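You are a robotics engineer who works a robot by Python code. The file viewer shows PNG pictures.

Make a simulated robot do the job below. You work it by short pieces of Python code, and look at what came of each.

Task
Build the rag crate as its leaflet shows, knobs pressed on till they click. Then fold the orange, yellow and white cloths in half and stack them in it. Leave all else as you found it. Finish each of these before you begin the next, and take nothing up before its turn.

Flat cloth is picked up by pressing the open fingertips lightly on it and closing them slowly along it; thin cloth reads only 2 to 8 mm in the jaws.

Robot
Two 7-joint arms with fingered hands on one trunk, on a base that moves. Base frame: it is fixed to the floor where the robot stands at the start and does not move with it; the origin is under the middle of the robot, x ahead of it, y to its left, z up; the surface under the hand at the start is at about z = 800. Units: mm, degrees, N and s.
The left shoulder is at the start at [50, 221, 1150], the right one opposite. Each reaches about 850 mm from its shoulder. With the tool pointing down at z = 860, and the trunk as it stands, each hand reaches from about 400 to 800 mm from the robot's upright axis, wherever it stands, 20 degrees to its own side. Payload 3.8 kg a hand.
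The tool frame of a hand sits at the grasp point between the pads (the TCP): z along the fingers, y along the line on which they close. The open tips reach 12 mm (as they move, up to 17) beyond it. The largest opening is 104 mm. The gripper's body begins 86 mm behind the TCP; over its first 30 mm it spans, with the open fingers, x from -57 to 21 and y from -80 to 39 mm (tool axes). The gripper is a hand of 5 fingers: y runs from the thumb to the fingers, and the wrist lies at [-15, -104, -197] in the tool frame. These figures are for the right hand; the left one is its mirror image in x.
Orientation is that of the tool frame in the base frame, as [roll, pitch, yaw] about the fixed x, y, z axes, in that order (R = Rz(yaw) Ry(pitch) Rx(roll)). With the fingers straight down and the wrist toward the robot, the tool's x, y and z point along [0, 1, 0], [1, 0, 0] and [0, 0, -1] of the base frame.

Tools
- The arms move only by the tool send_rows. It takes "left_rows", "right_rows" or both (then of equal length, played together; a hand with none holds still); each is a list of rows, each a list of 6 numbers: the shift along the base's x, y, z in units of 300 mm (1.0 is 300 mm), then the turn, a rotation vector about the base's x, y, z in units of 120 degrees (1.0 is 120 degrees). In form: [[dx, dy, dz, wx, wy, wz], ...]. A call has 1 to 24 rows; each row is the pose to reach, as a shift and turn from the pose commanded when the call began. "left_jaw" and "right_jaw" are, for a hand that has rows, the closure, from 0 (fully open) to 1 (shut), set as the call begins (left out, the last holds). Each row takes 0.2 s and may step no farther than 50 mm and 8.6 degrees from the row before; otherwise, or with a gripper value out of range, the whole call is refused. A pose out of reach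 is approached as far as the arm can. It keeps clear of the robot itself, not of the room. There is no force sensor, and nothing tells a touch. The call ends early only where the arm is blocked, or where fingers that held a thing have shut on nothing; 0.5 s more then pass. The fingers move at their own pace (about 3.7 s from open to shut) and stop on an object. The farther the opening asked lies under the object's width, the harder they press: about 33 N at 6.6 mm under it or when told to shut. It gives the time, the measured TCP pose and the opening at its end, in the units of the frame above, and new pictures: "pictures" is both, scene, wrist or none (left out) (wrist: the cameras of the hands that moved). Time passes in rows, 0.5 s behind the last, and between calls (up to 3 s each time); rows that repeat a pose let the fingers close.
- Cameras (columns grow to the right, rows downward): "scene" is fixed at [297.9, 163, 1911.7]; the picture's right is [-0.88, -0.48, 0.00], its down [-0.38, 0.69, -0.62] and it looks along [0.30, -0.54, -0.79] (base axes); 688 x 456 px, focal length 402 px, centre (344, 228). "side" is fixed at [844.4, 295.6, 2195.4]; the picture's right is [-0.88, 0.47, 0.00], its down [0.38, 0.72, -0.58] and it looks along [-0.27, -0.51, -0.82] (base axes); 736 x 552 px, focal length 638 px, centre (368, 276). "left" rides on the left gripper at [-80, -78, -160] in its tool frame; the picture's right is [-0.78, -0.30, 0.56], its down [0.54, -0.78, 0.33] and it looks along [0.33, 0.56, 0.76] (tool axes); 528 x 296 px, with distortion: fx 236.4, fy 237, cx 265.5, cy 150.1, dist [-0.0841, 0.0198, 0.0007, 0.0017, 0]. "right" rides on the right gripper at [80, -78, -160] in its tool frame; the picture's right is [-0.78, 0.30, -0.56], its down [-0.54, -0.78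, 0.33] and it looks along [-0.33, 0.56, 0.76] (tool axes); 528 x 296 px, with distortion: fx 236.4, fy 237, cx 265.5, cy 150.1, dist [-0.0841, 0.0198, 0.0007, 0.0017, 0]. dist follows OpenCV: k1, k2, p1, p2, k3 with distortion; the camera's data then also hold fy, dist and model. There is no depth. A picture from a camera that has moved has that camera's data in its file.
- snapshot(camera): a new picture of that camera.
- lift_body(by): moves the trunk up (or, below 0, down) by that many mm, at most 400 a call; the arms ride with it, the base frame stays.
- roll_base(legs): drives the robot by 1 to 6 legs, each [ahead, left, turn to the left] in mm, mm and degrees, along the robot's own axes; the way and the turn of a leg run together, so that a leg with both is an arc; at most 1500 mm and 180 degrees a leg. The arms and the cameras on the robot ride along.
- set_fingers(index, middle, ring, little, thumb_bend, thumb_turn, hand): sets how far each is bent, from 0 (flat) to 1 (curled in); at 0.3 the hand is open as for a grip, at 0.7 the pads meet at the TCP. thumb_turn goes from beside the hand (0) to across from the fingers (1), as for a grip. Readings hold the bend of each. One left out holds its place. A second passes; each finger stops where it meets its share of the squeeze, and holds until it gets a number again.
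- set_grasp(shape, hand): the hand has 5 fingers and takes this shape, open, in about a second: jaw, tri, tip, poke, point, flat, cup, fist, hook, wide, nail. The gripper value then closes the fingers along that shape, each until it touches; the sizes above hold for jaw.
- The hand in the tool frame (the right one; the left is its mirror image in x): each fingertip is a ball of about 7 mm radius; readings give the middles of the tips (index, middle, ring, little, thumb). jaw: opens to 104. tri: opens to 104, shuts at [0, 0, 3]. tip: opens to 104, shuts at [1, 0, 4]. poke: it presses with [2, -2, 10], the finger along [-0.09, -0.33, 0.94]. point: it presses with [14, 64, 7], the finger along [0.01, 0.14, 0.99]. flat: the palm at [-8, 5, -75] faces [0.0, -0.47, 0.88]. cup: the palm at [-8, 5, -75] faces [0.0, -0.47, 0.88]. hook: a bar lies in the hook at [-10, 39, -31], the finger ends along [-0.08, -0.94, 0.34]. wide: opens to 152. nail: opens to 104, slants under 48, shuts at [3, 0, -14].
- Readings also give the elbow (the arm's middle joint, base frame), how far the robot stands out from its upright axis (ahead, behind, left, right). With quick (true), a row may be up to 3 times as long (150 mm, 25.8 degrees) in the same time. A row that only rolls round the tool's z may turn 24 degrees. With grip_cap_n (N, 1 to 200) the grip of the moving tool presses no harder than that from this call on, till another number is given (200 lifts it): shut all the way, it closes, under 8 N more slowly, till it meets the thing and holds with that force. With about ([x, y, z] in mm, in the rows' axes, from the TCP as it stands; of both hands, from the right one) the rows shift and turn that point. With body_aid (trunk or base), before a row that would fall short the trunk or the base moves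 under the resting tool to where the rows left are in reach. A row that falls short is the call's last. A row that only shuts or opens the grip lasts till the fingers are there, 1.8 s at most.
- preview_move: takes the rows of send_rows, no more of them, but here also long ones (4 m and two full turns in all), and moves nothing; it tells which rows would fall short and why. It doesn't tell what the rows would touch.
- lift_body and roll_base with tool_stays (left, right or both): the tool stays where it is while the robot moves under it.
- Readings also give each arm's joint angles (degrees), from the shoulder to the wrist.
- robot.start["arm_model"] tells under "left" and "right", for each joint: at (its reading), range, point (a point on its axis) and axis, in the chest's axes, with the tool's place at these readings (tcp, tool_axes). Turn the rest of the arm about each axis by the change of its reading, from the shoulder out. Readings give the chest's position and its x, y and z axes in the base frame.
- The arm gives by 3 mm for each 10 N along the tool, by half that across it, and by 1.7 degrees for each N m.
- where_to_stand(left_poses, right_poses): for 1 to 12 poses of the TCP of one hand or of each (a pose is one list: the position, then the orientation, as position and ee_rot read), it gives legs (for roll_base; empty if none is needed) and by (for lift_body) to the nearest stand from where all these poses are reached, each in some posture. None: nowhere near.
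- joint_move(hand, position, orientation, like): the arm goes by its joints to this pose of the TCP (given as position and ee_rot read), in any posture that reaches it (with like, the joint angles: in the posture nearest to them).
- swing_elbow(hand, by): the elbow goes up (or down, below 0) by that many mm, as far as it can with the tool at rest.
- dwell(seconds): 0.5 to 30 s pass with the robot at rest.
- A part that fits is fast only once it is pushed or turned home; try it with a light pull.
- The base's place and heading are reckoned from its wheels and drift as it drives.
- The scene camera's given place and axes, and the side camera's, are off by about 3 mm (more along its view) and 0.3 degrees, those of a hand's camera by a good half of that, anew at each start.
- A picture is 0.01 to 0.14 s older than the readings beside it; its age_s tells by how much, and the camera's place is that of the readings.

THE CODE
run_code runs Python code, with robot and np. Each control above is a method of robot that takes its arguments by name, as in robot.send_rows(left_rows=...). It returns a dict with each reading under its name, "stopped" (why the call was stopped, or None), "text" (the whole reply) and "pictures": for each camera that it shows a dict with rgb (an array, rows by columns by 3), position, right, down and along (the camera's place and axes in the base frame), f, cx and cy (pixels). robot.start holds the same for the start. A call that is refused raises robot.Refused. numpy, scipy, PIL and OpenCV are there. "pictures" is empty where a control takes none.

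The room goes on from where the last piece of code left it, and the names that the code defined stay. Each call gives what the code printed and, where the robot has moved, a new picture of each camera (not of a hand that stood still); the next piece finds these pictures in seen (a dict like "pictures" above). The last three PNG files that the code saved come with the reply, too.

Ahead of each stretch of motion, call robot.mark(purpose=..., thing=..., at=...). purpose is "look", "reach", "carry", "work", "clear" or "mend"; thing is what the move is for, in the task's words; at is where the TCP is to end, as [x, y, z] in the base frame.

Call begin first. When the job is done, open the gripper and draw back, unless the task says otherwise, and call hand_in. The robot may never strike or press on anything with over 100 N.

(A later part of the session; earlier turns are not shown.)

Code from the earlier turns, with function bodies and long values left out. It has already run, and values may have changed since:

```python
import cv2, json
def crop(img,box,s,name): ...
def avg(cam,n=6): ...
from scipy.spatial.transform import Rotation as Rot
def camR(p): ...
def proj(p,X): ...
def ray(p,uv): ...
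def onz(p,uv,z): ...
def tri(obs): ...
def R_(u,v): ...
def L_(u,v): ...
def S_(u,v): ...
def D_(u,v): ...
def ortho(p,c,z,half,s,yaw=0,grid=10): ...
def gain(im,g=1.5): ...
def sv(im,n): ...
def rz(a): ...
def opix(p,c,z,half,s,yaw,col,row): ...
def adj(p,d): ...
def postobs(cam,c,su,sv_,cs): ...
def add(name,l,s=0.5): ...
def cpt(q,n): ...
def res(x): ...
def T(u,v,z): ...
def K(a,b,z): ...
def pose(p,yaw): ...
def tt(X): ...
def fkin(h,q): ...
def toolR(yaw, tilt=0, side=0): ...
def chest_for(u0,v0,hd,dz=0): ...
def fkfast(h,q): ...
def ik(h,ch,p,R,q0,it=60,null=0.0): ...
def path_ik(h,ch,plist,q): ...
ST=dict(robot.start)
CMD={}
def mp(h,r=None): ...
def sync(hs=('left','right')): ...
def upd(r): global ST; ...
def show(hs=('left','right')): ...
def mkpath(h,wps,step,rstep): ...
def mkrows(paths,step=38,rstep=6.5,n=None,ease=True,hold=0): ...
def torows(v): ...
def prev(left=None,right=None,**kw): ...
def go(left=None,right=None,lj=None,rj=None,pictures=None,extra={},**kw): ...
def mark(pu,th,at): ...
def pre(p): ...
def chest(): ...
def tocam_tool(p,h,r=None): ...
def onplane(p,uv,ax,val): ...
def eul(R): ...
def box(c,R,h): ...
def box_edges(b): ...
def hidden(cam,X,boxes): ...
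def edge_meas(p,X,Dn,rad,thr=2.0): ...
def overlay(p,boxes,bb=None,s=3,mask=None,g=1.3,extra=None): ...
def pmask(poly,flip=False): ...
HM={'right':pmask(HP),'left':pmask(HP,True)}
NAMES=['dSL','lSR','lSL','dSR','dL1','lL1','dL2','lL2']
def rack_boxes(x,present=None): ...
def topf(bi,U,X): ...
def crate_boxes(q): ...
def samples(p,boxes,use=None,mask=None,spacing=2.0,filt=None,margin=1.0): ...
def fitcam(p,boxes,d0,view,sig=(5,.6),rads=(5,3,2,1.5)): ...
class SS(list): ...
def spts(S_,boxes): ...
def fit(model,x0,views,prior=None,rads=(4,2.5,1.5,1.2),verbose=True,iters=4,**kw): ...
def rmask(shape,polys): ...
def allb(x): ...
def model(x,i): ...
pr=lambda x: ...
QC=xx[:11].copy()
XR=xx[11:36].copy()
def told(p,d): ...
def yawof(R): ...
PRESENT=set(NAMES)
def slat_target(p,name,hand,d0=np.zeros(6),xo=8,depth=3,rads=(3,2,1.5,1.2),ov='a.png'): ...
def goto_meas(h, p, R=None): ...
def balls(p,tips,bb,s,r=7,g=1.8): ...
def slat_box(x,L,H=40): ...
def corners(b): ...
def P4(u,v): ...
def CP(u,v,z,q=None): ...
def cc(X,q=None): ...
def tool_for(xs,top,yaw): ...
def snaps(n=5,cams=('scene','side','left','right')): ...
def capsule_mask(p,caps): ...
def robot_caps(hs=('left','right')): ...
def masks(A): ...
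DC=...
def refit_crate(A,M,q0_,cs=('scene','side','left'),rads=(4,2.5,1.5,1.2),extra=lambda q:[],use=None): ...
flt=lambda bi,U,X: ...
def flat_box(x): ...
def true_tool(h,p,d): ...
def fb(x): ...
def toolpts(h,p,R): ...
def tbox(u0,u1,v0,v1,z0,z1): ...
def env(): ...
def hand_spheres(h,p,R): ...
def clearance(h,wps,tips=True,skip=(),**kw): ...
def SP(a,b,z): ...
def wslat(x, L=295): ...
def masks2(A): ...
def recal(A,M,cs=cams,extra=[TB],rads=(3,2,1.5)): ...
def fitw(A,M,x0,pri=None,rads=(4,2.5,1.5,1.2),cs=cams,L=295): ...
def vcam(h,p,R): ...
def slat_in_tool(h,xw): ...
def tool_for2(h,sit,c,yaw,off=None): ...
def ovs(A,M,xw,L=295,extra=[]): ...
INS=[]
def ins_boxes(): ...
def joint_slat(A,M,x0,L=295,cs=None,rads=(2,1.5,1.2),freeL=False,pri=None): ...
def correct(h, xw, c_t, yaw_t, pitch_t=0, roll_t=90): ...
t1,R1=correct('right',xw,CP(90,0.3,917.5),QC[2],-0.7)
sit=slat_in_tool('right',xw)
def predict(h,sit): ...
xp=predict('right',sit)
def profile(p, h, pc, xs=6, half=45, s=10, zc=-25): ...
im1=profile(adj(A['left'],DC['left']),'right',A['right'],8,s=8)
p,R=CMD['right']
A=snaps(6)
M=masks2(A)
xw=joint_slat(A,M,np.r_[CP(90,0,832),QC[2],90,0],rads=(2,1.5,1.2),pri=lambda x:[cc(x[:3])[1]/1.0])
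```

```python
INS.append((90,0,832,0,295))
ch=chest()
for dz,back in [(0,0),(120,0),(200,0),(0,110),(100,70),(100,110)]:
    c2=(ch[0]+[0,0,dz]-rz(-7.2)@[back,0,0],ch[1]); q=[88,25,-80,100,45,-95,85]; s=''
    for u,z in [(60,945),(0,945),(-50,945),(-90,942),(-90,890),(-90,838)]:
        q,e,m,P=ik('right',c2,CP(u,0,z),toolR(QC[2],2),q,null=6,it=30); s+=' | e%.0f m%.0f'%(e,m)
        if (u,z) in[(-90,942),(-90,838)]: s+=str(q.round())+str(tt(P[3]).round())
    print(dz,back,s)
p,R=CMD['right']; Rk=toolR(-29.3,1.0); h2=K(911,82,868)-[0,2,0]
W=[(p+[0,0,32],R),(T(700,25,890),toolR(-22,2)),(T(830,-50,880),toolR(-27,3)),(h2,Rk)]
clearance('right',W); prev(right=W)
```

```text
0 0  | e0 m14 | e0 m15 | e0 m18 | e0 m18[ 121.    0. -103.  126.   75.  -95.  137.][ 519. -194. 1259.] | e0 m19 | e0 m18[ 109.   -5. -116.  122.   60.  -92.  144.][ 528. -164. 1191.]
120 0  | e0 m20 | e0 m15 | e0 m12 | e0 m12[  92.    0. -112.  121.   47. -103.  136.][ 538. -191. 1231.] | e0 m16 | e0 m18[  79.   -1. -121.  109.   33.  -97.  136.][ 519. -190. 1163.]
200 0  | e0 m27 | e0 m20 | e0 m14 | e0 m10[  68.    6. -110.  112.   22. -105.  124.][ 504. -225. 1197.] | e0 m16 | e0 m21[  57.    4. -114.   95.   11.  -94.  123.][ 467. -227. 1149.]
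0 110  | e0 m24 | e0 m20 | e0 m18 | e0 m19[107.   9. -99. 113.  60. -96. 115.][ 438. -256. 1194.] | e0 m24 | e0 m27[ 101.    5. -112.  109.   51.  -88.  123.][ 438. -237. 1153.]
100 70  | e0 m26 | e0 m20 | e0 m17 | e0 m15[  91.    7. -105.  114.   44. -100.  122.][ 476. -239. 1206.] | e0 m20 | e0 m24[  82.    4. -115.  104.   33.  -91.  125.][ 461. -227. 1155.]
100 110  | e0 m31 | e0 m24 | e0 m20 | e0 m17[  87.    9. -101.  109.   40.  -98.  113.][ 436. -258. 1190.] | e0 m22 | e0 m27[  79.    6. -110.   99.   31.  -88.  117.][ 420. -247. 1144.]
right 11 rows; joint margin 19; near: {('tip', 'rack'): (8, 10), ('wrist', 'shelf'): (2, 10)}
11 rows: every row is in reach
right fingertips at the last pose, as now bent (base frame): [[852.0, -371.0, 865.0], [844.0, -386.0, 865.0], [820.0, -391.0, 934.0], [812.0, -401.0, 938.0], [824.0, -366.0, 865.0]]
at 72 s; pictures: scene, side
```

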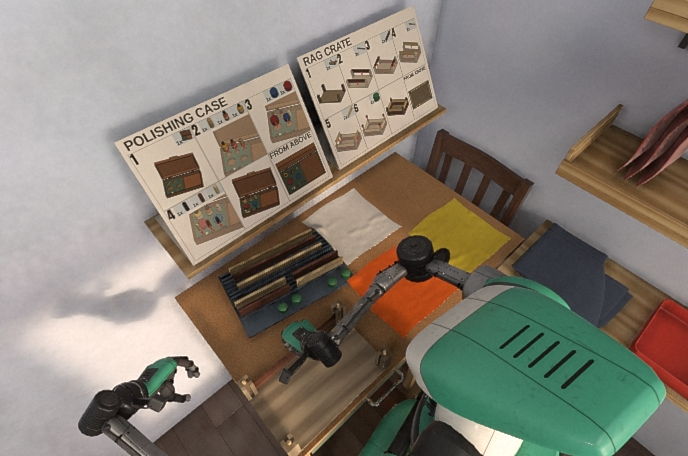

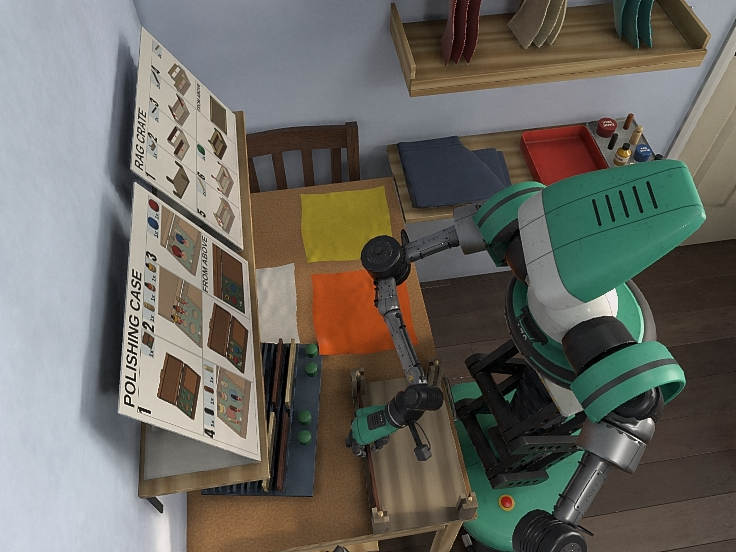

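```python
import inspect
show(['left','right'])
print(ST.keys())
```

```text
left pos [755.3  81.6 941.1] tab [688.7 320.7 941.1] rot [179.8, 20.1, 26.4] w 34.2 q [68.5, 34.7, -27.3, 53.3, 84.0, -97.4, -42.8] elb [ 364.7  356.3 1051. ] cmd-meas [ 1.  -1.  -1.1]
right pos [ 617.9 -144.1  836.5] tab [631.4  62.7 836.5] rot [177.7, -0.5, 70.4] w 11.2 q [76.5, 17.9, -89.3, 103.7, 29.7, -94.0, 97.1] elb [ 533.2 -281.2 1045. ] cmd-meas [-0.3 -0.1  0.4]
t 71.9 base [134.3, -115.0, -7.1] chest [145.9, -118.2, 1155.1] [0.9823, -0.1267, -0.1378] [-228.0, 229.0]
dict_keys(['stopped', 'text', 'time', 'left_position', 'left_ee_rot', 'left_gripper_width', 'left_shape', 'left_bend', 'left_fingertips', 'left_joint angles', 'left_elbow', 'right_position', 'right_ee_rot', 'right_gripper_width', 'right_shape', 'right_bend', 'right_fingertips', 'right_joint angles', 'right_elbow', 'trunk travel left (down, up)', 'robot x, y, heading', 'stands out', 'chest position', 'chest axes', 'pictures', 'arm_model', "left joints allow a turn about the tool's z of", "right joints allow a turn about the tool's z of", 'stopped in row 10 (right hand)', 'stopped in row 4 (right hand)'])
at 72 s; pictures: none, as the robot has not moved
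```

```python
A=snaps(3)
sv(gain(A['scene']['rgb']) if False else crop(A['scene']['rgb'],(0,0,688,456),2) if False else A['scene']['rgb'],'a.png')
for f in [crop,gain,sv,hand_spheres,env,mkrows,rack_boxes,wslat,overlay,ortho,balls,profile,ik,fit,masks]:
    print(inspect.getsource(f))
print(XR,NAMES,PRESENT,DC,QC)
```

```text
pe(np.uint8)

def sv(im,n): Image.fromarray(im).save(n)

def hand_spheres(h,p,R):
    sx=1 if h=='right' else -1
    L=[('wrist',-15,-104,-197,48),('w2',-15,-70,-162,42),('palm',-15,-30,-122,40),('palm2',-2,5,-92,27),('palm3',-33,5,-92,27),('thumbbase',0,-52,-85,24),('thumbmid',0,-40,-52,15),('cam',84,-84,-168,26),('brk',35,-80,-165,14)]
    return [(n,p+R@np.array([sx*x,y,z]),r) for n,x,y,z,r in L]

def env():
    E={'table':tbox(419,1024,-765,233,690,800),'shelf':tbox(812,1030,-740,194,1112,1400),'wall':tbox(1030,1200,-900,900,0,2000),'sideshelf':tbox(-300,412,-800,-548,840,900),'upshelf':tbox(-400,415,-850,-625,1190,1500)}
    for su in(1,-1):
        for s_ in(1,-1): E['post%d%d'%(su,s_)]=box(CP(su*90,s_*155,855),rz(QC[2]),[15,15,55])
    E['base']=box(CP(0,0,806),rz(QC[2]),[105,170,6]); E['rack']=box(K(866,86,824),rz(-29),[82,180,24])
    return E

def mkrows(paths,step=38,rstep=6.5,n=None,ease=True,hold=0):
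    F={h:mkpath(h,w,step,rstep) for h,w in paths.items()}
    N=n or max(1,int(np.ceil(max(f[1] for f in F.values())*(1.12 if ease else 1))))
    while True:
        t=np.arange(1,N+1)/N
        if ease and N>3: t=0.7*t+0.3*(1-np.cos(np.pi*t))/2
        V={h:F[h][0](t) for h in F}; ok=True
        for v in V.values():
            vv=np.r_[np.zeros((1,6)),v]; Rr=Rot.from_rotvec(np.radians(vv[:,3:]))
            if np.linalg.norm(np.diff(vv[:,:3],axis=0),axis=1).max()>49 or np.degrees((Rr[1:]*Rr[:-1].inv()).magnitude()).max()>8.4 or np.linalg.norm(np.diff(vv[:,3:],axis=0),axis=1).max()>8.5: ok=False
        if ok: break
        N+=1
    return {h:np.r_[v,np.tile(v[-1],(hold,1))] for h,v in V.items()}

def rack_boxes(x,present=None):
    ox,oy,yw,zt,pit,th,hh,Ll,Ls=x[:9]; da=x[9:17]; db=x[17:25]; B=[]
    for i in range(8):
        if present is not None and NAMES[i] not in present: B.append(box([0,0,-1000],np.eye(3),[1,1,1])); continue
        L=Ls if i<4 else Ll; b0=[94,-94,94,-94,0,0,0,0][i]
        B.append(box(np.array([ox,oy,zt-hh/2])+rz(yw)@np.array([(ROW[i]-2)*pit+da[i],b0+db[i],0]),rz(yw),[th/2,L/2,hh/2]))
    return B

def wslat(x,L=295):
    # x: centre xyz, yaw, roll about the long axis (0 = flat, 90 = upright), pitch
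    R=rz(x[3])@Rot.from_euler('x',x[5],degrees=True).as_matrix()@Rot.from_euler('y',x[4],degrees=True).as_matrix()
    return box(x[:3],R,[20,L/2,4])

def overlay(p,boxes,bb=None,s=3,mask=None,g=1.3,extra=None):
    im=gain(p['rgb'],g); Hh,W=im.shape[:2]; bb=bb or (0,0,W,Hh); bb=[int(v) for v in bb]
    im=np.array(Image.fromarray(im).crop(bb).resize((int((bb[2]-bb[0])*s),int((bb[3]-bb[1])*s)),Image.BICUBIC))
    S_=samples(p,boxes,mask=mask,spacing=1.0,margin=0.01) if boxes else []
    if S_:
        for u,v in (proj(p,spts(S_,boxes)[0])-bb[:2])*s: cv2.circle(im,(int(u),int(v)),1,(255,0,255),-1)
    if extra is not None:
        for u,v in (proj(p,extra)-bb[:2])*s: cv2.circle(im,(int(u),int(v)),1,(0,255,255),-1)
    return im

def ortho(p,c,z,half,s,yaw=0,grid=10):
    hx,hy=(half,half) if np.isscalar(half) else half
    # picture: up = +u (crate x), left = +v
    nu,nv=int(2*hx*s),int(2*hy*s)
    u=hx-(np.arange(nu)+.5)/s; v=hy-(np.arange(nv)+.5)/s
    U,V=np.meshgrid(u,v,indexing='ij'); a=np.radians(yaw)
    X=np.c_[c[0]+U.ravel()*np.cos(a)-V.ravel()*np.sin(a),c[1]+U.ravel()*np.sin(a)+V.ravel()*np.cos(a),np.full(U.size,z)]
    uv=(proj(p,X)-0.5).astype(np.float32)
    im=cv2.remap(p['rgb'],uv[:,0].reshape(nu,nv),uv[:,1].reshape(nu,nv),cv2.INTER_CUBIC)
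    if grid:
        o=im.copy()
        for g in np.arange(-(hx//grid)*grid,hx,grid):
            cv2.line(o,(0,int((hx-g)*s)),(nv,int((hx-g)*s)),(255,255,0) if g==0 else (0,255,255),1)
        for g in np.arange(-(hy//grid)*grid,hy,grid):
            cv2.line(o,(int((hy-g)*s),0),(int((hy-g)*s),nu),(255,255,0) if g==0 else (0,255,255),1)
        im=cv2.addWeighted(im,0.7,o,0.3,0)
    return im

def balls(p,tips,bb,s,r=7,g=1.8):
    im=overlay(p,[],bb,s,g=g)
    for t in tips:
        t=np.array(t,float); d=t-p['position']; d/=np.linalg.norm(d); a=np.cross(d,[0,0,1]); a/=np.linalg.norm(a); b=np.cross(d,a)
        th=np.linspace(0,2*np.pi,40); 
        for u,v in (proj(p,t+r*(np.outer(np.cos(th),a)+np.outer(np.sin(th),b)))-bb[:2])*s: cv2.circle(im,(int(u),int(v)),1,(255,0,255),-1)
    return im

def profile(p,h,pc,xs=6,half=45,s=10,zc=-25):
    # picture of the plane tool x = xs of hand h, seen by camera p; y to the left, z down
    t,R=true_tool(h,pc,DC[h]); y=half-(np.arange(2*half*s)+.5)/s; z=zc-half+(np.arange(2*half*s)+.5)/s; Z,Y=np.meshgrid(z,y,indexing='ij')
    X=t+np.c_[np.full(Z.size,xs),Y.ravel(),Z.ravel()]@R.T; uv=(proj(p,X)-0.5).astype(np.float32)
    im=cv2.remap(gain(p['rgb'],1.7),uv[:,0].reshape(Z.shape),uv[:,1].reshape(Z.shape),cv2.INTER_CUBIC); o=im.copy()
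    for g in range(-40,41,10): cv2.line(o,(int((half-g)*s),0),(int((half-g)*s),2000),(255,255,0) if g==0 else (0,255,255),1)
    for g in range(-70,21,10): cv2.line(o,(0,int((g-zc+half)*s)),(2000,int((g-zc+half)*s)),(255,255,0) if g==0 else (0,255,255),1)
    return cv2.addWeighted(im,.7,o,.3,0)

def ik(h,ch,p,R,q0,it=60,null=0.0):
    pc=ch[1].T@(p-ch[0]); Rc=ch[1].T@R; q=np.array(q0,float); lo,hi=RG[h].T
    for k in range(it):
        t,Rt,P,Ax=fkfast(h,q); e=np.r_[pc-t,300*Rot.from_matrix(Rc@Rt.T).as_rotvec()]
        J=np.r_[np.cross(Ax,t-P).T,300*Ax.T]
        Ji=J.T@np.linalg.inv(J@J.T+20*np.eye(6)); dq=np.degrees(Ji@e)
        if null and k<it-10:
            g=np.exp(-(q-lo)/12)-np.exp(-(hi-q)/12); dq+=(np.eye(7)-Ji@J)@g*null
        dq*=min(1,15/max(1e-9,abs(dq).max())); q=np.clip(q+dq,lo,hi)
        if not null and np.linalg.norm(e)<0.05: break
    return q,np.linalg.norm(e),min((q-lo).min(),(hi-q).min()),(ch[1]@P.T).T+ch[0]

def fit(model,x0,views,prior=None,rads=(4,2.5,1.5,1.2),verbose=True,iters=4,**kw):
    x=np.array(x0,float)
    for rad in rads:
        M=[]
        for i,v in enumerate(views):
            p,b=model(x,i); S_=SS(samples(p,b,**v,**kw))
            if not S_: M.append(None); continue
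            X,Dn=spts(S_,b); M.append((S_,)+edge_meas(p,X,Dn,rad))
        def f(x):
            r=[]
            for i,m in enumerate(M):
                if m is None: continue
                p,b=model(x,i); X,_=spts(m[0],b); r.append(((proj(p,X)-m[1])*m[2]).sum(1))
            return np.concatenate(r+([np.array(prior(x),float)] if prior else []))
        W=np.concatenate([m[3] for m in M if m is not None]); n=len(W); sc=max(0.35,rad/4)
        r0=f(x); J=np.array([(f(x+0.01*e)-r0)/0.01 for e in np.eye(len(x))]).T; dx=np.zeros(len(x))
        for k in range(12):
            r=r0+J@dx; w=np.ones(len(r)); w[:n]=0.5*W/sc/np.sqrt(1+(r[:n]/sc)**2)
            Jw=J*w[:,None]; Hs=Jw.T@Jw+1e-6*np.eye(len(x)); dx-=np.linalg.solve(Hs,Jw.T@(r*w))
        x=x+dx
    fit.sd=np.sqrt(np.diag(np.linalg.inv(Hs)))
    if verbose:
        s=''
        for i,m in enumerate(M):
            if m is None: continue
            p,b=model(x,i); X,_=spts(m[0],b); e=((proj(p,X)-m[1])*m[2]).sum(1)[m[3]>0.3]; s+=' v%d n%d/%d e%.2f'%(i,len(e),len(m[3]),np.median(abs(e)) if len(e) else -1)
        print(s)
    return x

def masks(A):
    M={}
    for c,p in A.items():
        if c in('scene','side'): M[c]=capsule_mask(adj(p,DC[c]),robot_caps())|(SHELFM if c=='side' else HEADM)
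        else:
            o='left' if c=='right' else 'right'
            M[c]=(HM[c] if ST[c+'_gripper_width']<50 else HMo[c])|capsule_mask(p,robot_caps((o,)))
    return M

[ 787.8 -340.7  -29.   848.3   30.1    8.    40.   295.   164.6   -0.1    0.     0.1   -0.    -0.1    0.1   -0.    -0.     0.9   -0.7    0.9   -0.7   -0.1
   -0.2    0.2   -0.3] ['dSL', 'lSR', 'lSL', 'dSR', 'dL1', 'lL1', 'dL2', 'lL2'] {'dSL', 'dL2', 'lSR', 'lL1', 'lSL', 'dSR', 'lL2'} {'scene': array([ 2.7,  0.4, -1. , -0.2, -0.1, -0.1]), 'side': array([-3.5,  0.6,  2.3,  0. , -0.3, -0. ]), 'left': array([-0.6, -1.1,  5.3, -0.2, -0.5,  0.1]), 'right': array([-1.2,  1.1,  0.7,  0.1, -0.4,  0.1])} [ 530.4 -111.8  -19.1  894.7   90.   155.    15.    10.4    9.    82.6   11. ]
at 72 s; pictures: a.png
```

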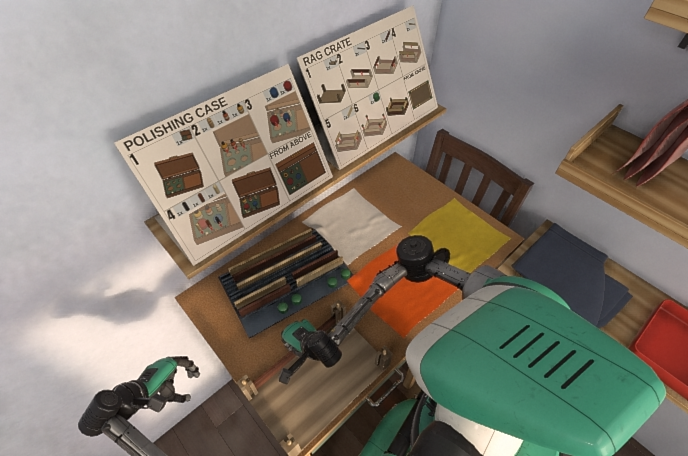

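```python
sv(A['side']['rgb'],'a.png'); sv(overlay(A['right'],[],None,2),'b.png'); sv(overlay(A['left'],[],None,2),'c.png')
print(ST['right_fingertips'], ST['right_bend'])
p,R=CMD['right']; print((np.array(ST['right_fingertips'])))
```

```text
[[7.6, 12.6, 4.0], [-9.5, 12.8, 3.9], [-24.6, -3.8, -66.1], [-37.5, -5.6, -69.0], [-0.6, -13.8, 2.9]] [0.66, 0.66, 1.0, 1.0, 0.66, 1.0]
[[  7.6  12.6   4. ]
 [ -9.5  12.8   3.9]
 [-24.6  -3.8 -66.1]
 [-37.5  -5.6 -69. ]
 [ -0.6 -13.8   2.9]]
at 72 s; pictures: a.png, b.png, c.png
```

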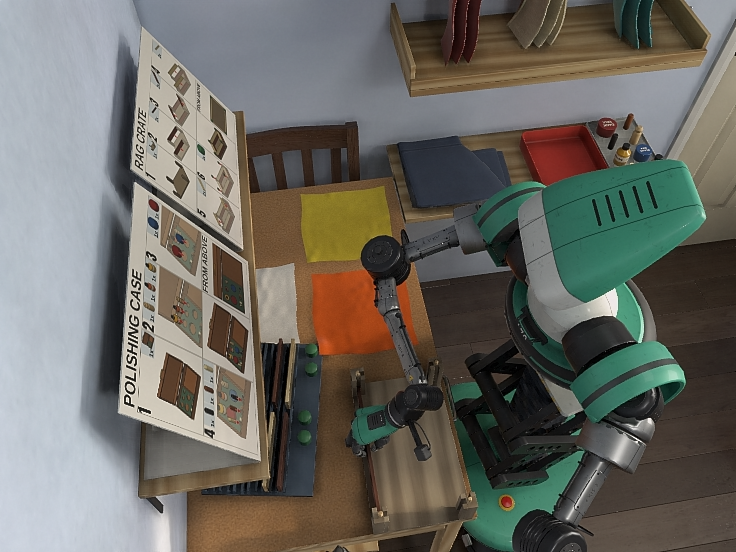

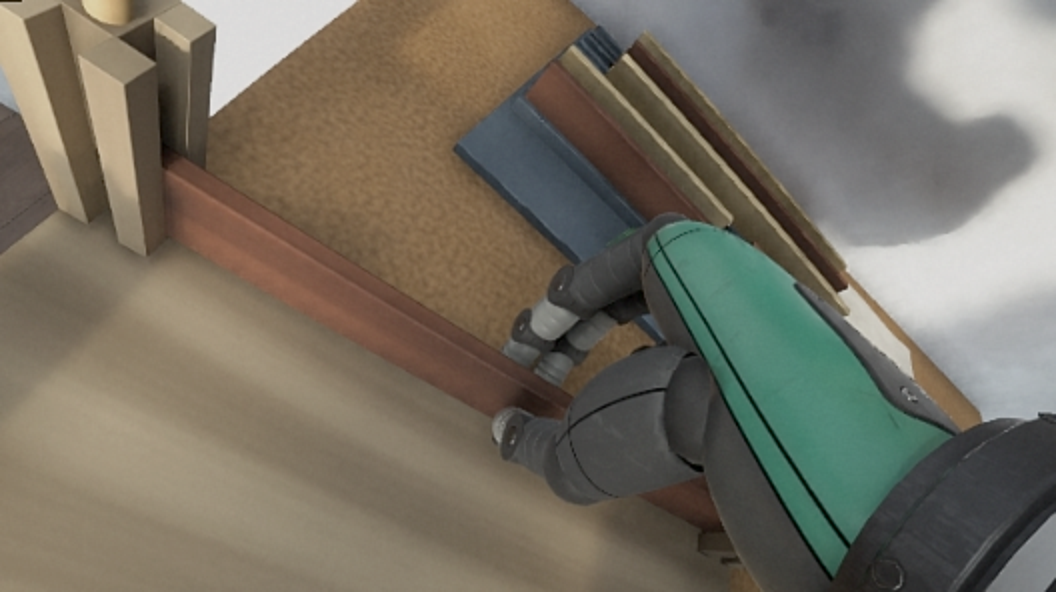

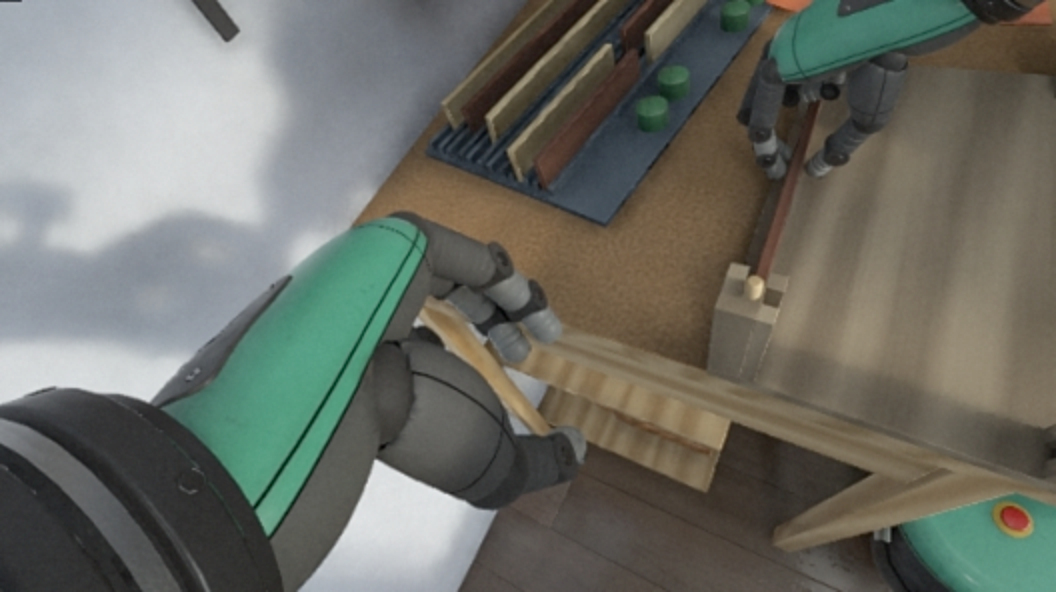

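```python
p,R=CMD['right']
W=[(p+[0,0,32],R),(T(700,25,888),toolR(-22,3)),(T(830,-50,876),toolR(-27,5)),(K(910,83,863)-[0,2,0],toolR(-29.3,5))]
clearance('right',W,skip=('rack',)); prev(right=W)
print(tt(K(910,83,863)))
```

```text
right 11 rows; joint margin 19; near: {('wrist', 'shelf'): (18, 10)}
11 rows: every row is in reach
right fingertips at the last pose, as now bent (base frame): [[852.0, -370.0, 861.0], [843.0, -385.0, 861.0], [815.0, -388.0, 929.0], [808.0, -397.0, 933.0], [824.0, -365.0, 859.0]]
[910.3 -79.5 863. ]
at 72 s; pictures: scene, side
```

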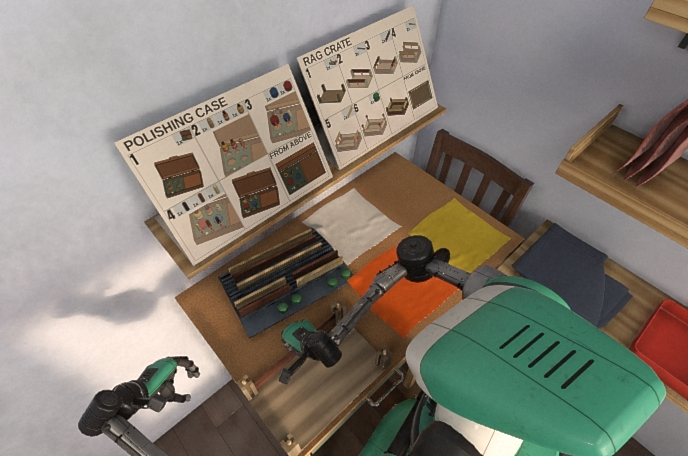

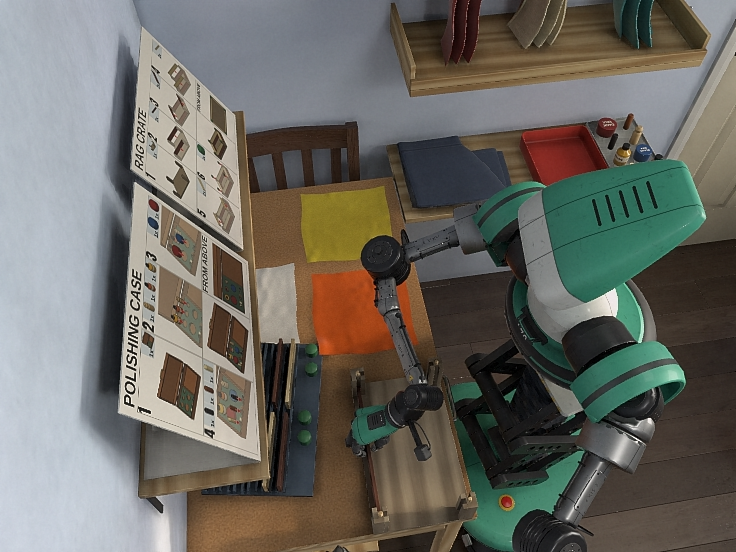

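```python
W[-1]=(K(910,83,866)-[0,2,0],toolR(-29.3,5))
mark('reach','second dark long slat',K(911,83,835))
go(right=W)
show(['right'])
A=snaps(5); M=masks2(A)
tg,yw,d=slat_target(A['right'],'dL2','right',DC['right'],xo=2,depth=3)
print(tg, rz(29)@tg)
sv(overlay(A['right'],[],(130,80,400,280),5),'b.png')
```

```text
right pos [ 836.4 -370.7  866.8] tab [911.2 -81.4 866.8] rot [174.9, 0.0, 61.0] w 13.6 q [84.5, 20.7, -82.6, 56.6, 39.6, -64.9, 67.6] elb [ 544.5 -293.2 1086.9] cmd-meas [-0.3  0.1 -0.8]
t 74.8 base [134.3, -115.0, -7.2] chest [145.9, -118.2, 1154.8] [0.9823, -0.1268, -0.1381] [-228.0, 229.0]
 v0 n275/342 e0.30
d [ 0.8  3.7 -0.7 -0.3 -0.4  0.1] sd [0.7 0.7 0.5 0.2 0.2 0.1] top [ 838.3 -372.4  848. ] yaw -29.11
[ 837.3 -374.1  845. ] [913.7  78.7 845. ]
at 75 s; pictures: scene, right, side, a.png, b.png
```

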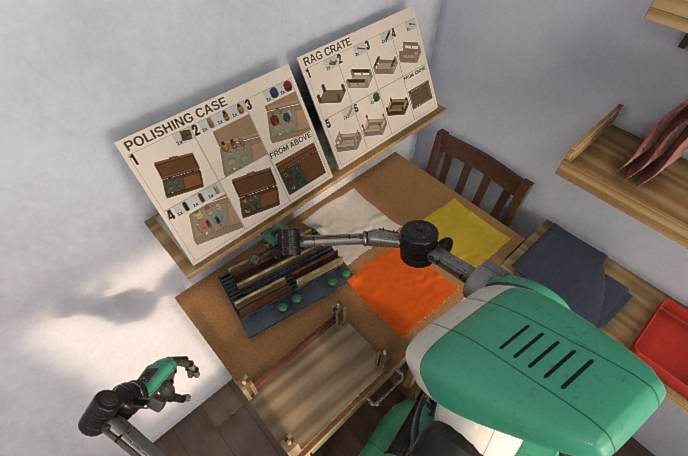

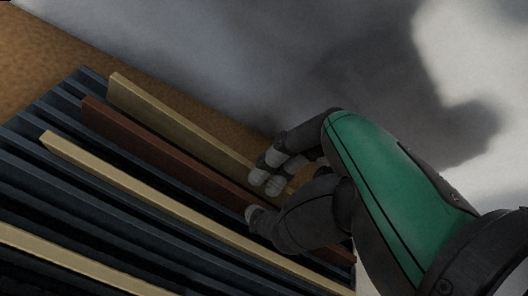

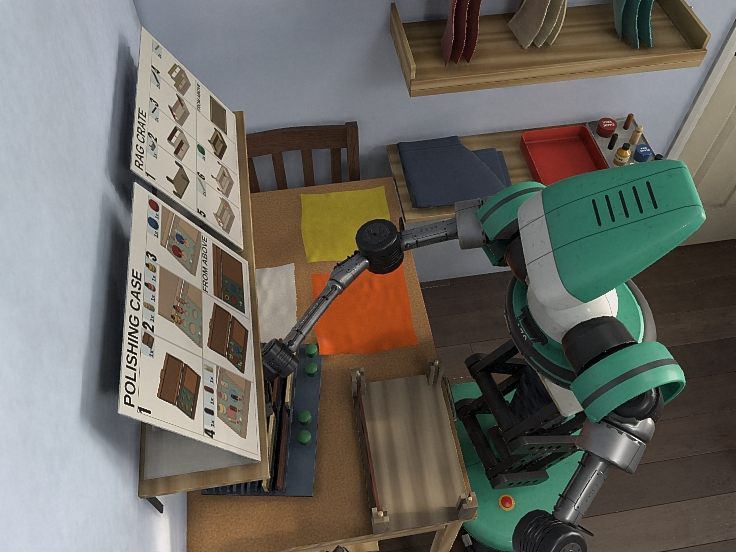

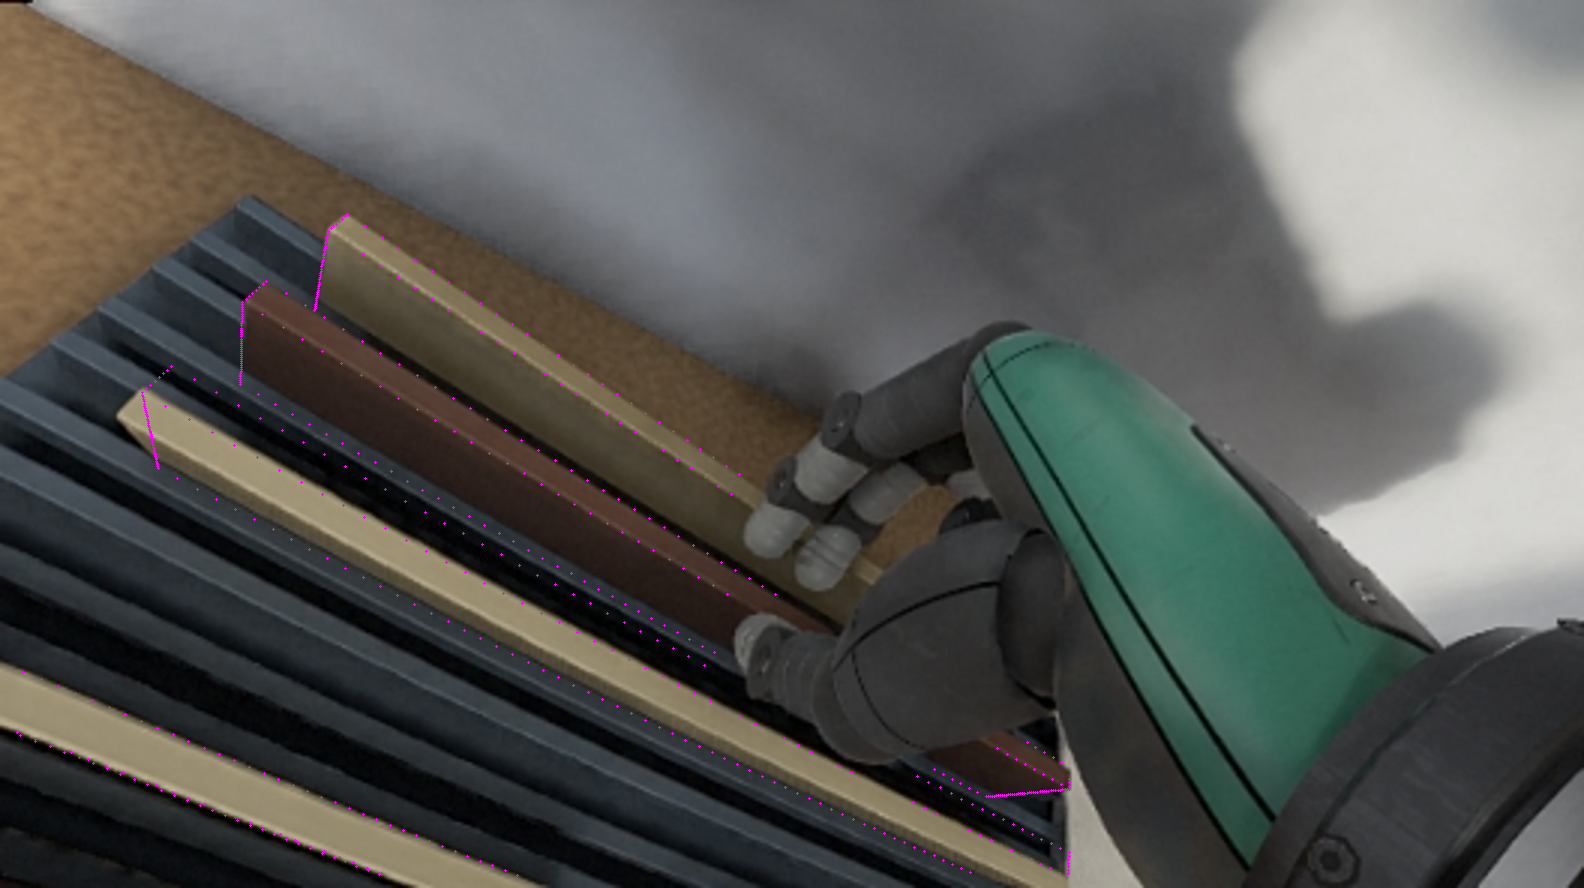

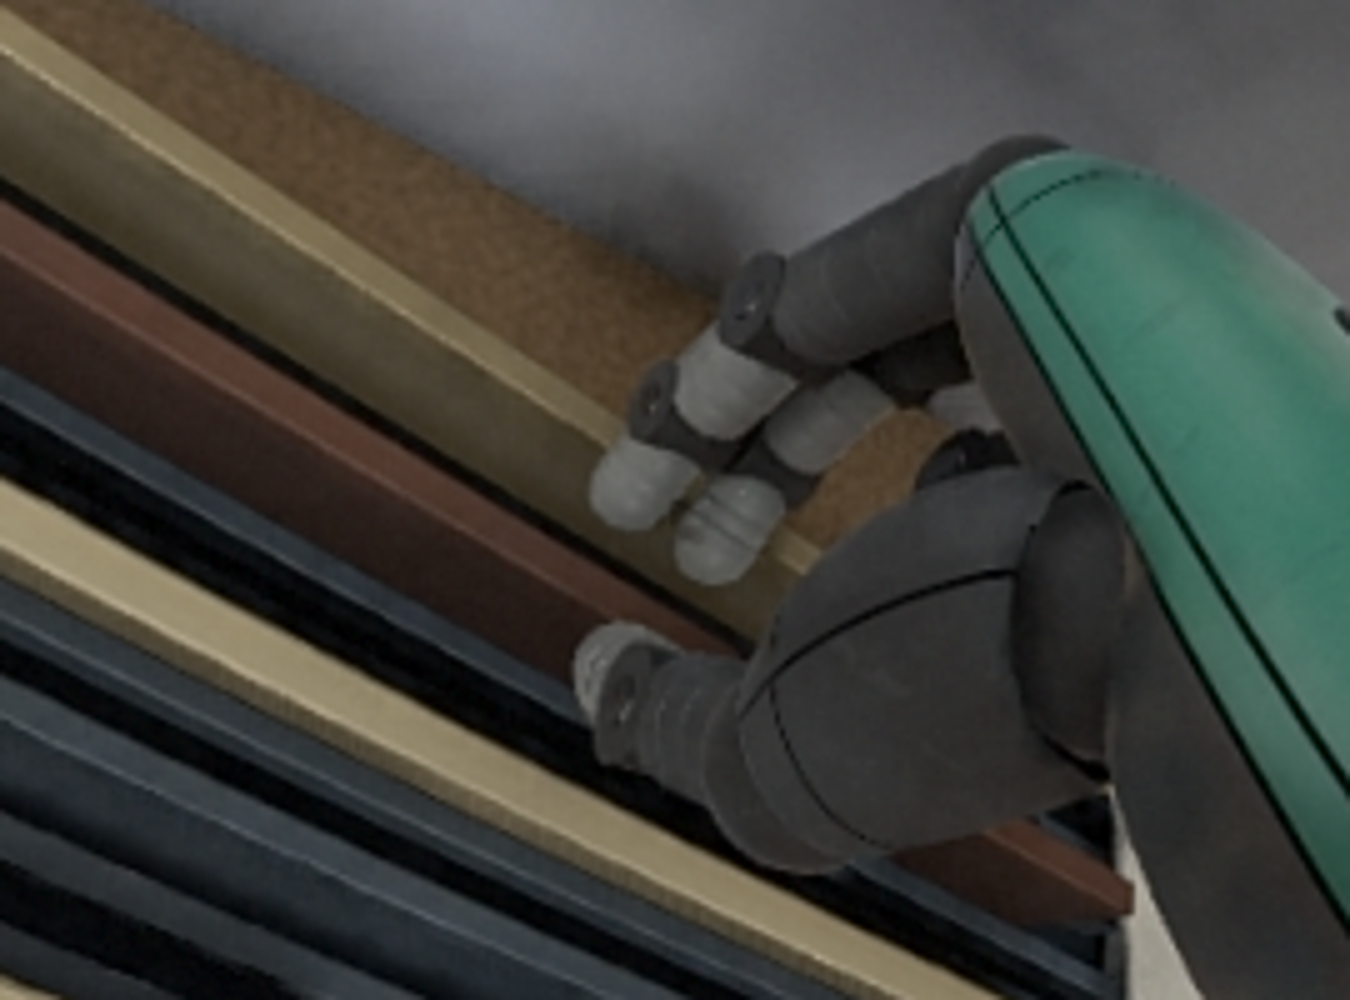

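```python
def slat_target2(p,name,hand,d0,skip=('lL1',),rads=(3,2,1.5,1.2),ov=None):
    B=rack_boxes(XR,PRESENT); use=[i for i in range(8) if NAMES[i] in PRESENT and NAMES[i] not in skip]
    d=fit(lambda x,i:(adj(p,x),B),d0,[dict(use=use,mask=HM[hand],filt=topf)],lambda x:(x-d0)/np.array([4]*3+[.3]*3),rads=rads)
    f,Rd=told(p,d); b=B[NAMES.index(name)]; top=f(b[0]+[0,0,20]); yw=yawof(Rd@b[1]); print('d',d,'sd',fit.sd,'top',top,'K',rz(29)@top,'yaw %.2f'%yw)
    if ov: sv(overlay(adj(p,d),B,None,3,HM[hand]),ov)
    return top,yw,d
top,yw,d=slat_target2(A['right'],'dL2','right',DC['right'])
p,R=mp('right'); tips=np.array([p+R@np.array(f) for f in ST['right_fingertips']]); print((rz(29)@tips.T).T, rz(29)@p, rz(29)@rack_boxes(XR)[6][0])
sv(balls(A['right'],tips[[0,1,4]],(220,130,340,250),8),'a.png')
```

```text
v0 n217/223 e0.18
d [ 0.6  2.7 -0.4 -0.2 -0.4  0.3] sd [0.6 0.6 0.5 0.2 0.2 0.1] top [ 838.1 -372.1  848.1] K [913.4  80.9 848.1] yaw -29.33
[[925.3  89.3 863.9]
 [924.3  71.8 864.1]
 [899.3  56.1 921.3]
 [897.4  44.2 928.4]
 [896.2  81.6 862.1]] [911.3  81.3 866.8] [914.3  84.2 828.3]
at 75 s; pictures: a.png
```

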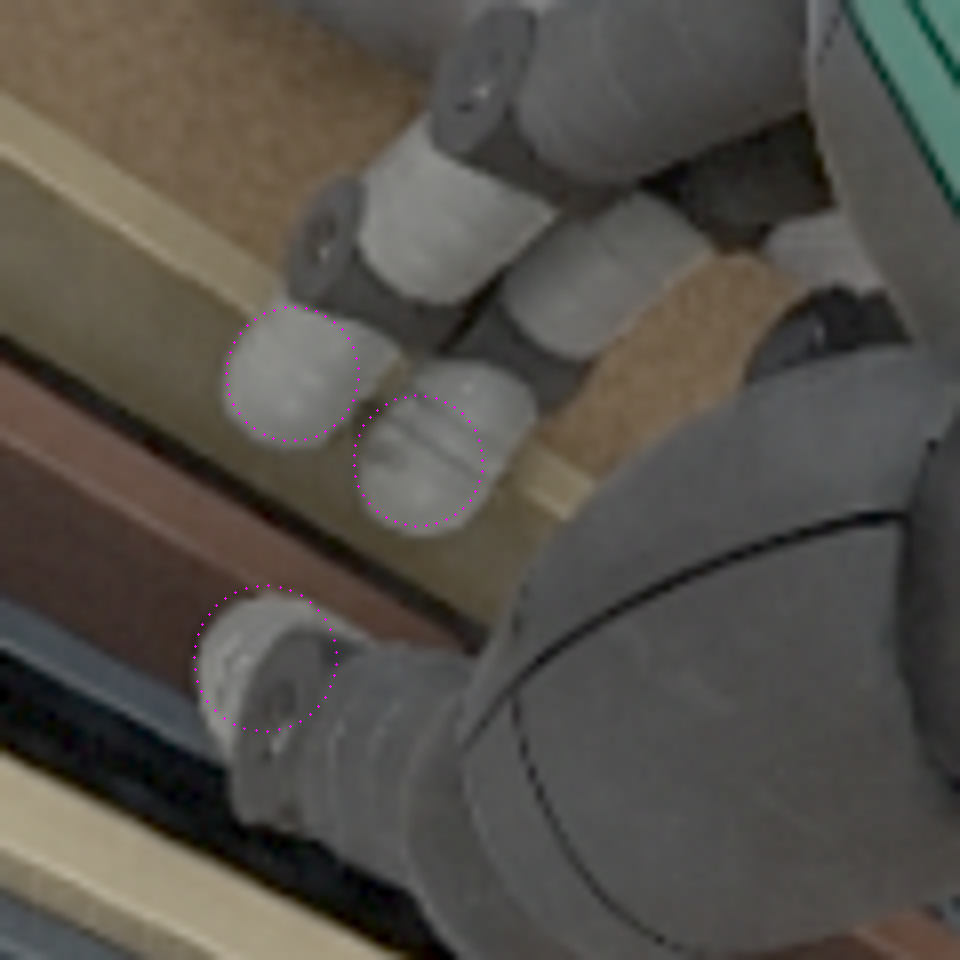

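```python
Rg=toolR(-29.5,5)
e=CMD['right'][0]-mp('right')[0]
go(right=[(K(913.2,79.6,857),Rg),(K(913.2,79.6,843.5),Rg)],step=9)
show(['right']); print(ST['right_fingertips'])
A1=snaps(3,('right',)); sv(overlay(A1['right'],[],(130,80,400,280),5,g=1.8),'a.png')
```

```text
right pos [ 837.7 -372.8  843.5] tab [913.1 -82.9 843.5] rot [174.8, 0.0, 60.5] w 13.6 q [82.5, 19.5, -82.8, 53.8, 38.1, -62.7, 68.4] elb [ 542.8 -287.5 1076.9] cmd-meas [-0.4 -0.3  0. ]
t 75.8 base [134.3, -115.0, -7.2] chest [146.2, -118.2, 1154.8] [0.9822, -0.1268, -0.1384] [-228.0, 229.0]
[[8.0, 13.7, 4.1], [-9.5, 12.8, 3.9], [-25.2, -7.1, -55.4], [-37.1, -8.3, -62.6], [0.3, -15.4, 3.3]]
at 76 s; pictures: scene, right, side, a.png
```

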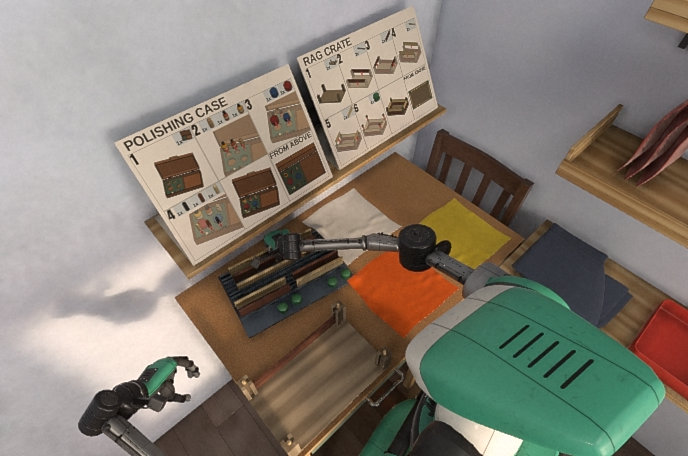

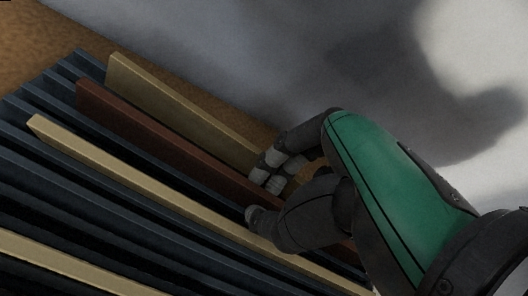

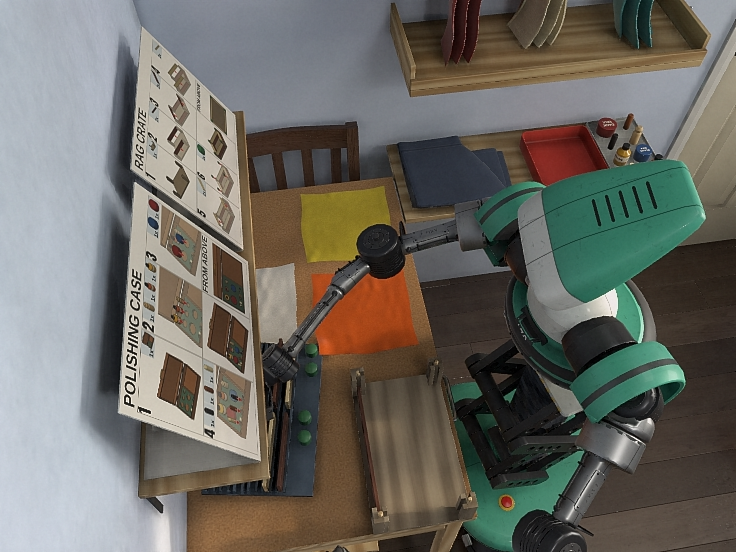

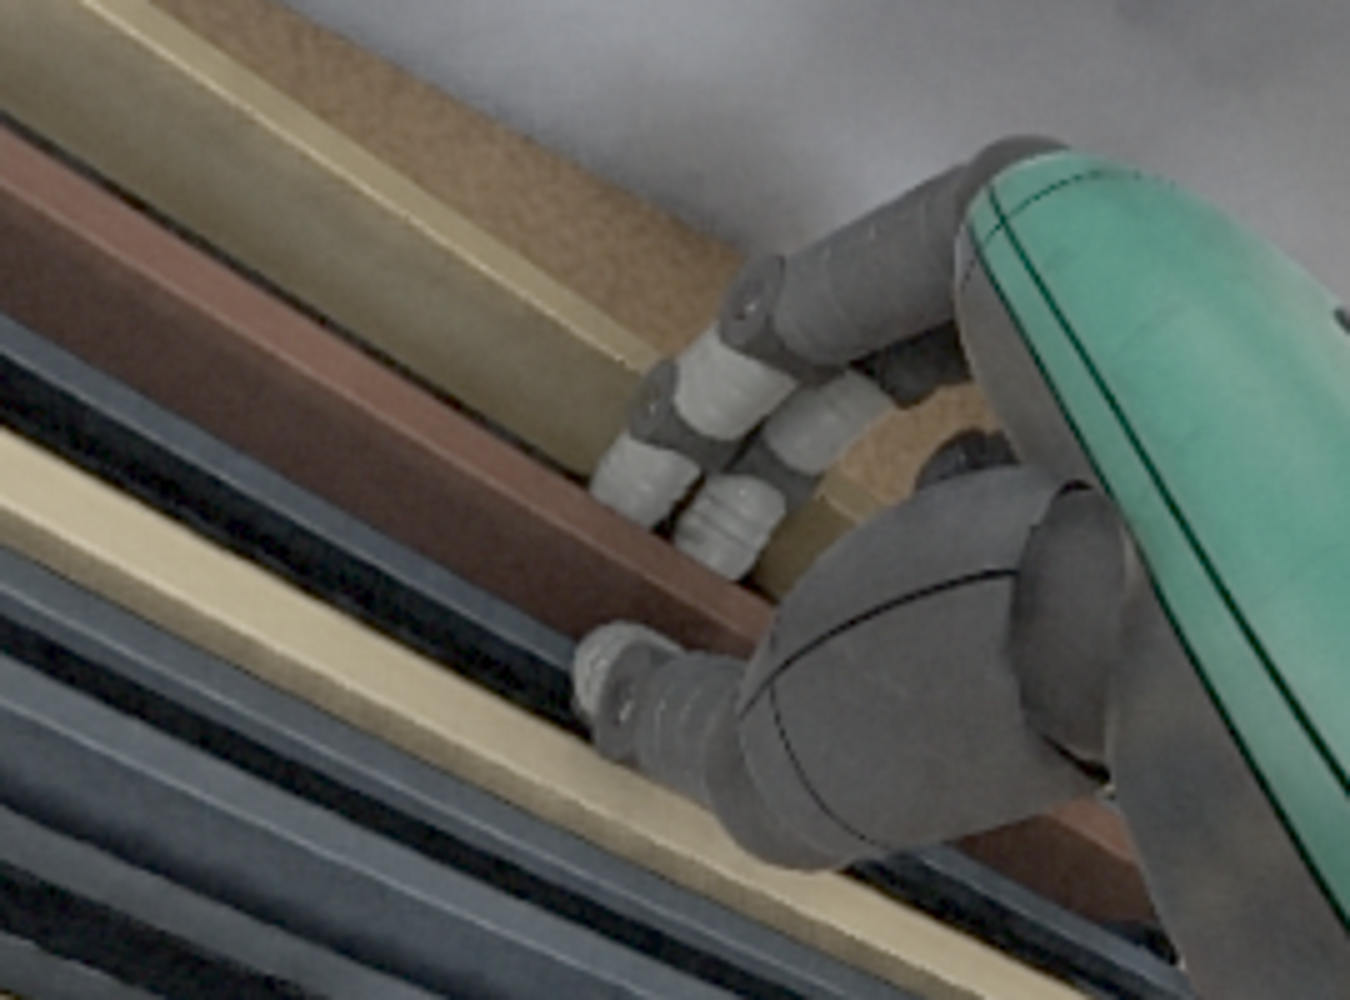

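```python
go(right=[(K(913.2,79.6,836),Rg)],n=6,ease=False,rj=1.0,extra=dict(grip_cap_n=3))
show(['right']); print(ST['right_fingertips'])
A1=snaps(3,('right',)); sv(overlay(A1['right'],[],(130,80,400,280),5,g=1.8),'a.png')
B=rack_boxes(XR,PRESENT); d1=fit(lambda x,i:(adj(A1['right'],x),B),d,[dict(use=[2,6,7],mask=HM['right'],filt=topf)],lambda x:(x-d)/np.array([2]*3+[.2]*3),rads=(2,1.5,1.2)); print(d1)
sv(overlay(adj(A1['right'],d),B,None,3,HM['right'],g=1.8),'b.png')
```

```text
right pos [ 837.6 -373.   837.4] tab [913.1 -83.2 837.4] rot [174.8, 0.0, 60.5] w 4.2 q [82.0, 19.1, -82.9, 53.0, 37.7, -62.0, 68.7] elb [ 541.8 -285.5 1074.9] cmd-meas [-0.3 -0.1 -1.4]
t 77.4 base [134.3, -115.0, -7.2] chest [145.7, -118.1, 1154.8] [0.9823, -0.1268, -0.1379] [-228.0, 229.0]
[[8.7, 8.6, 3.9], [-9.3, 9.0, 4.2], [-24.7, -6.7, -60.0], [-36.5, -8.5, -66.2], [-0.3, -11.5, 2.9]]
 v0 n135/168 e0.19
[ 1.3  3.1 -1.6 -0.1 -0.3  0.3]
at 77 s; pictures: scene, right, side, a.png, b.png
```

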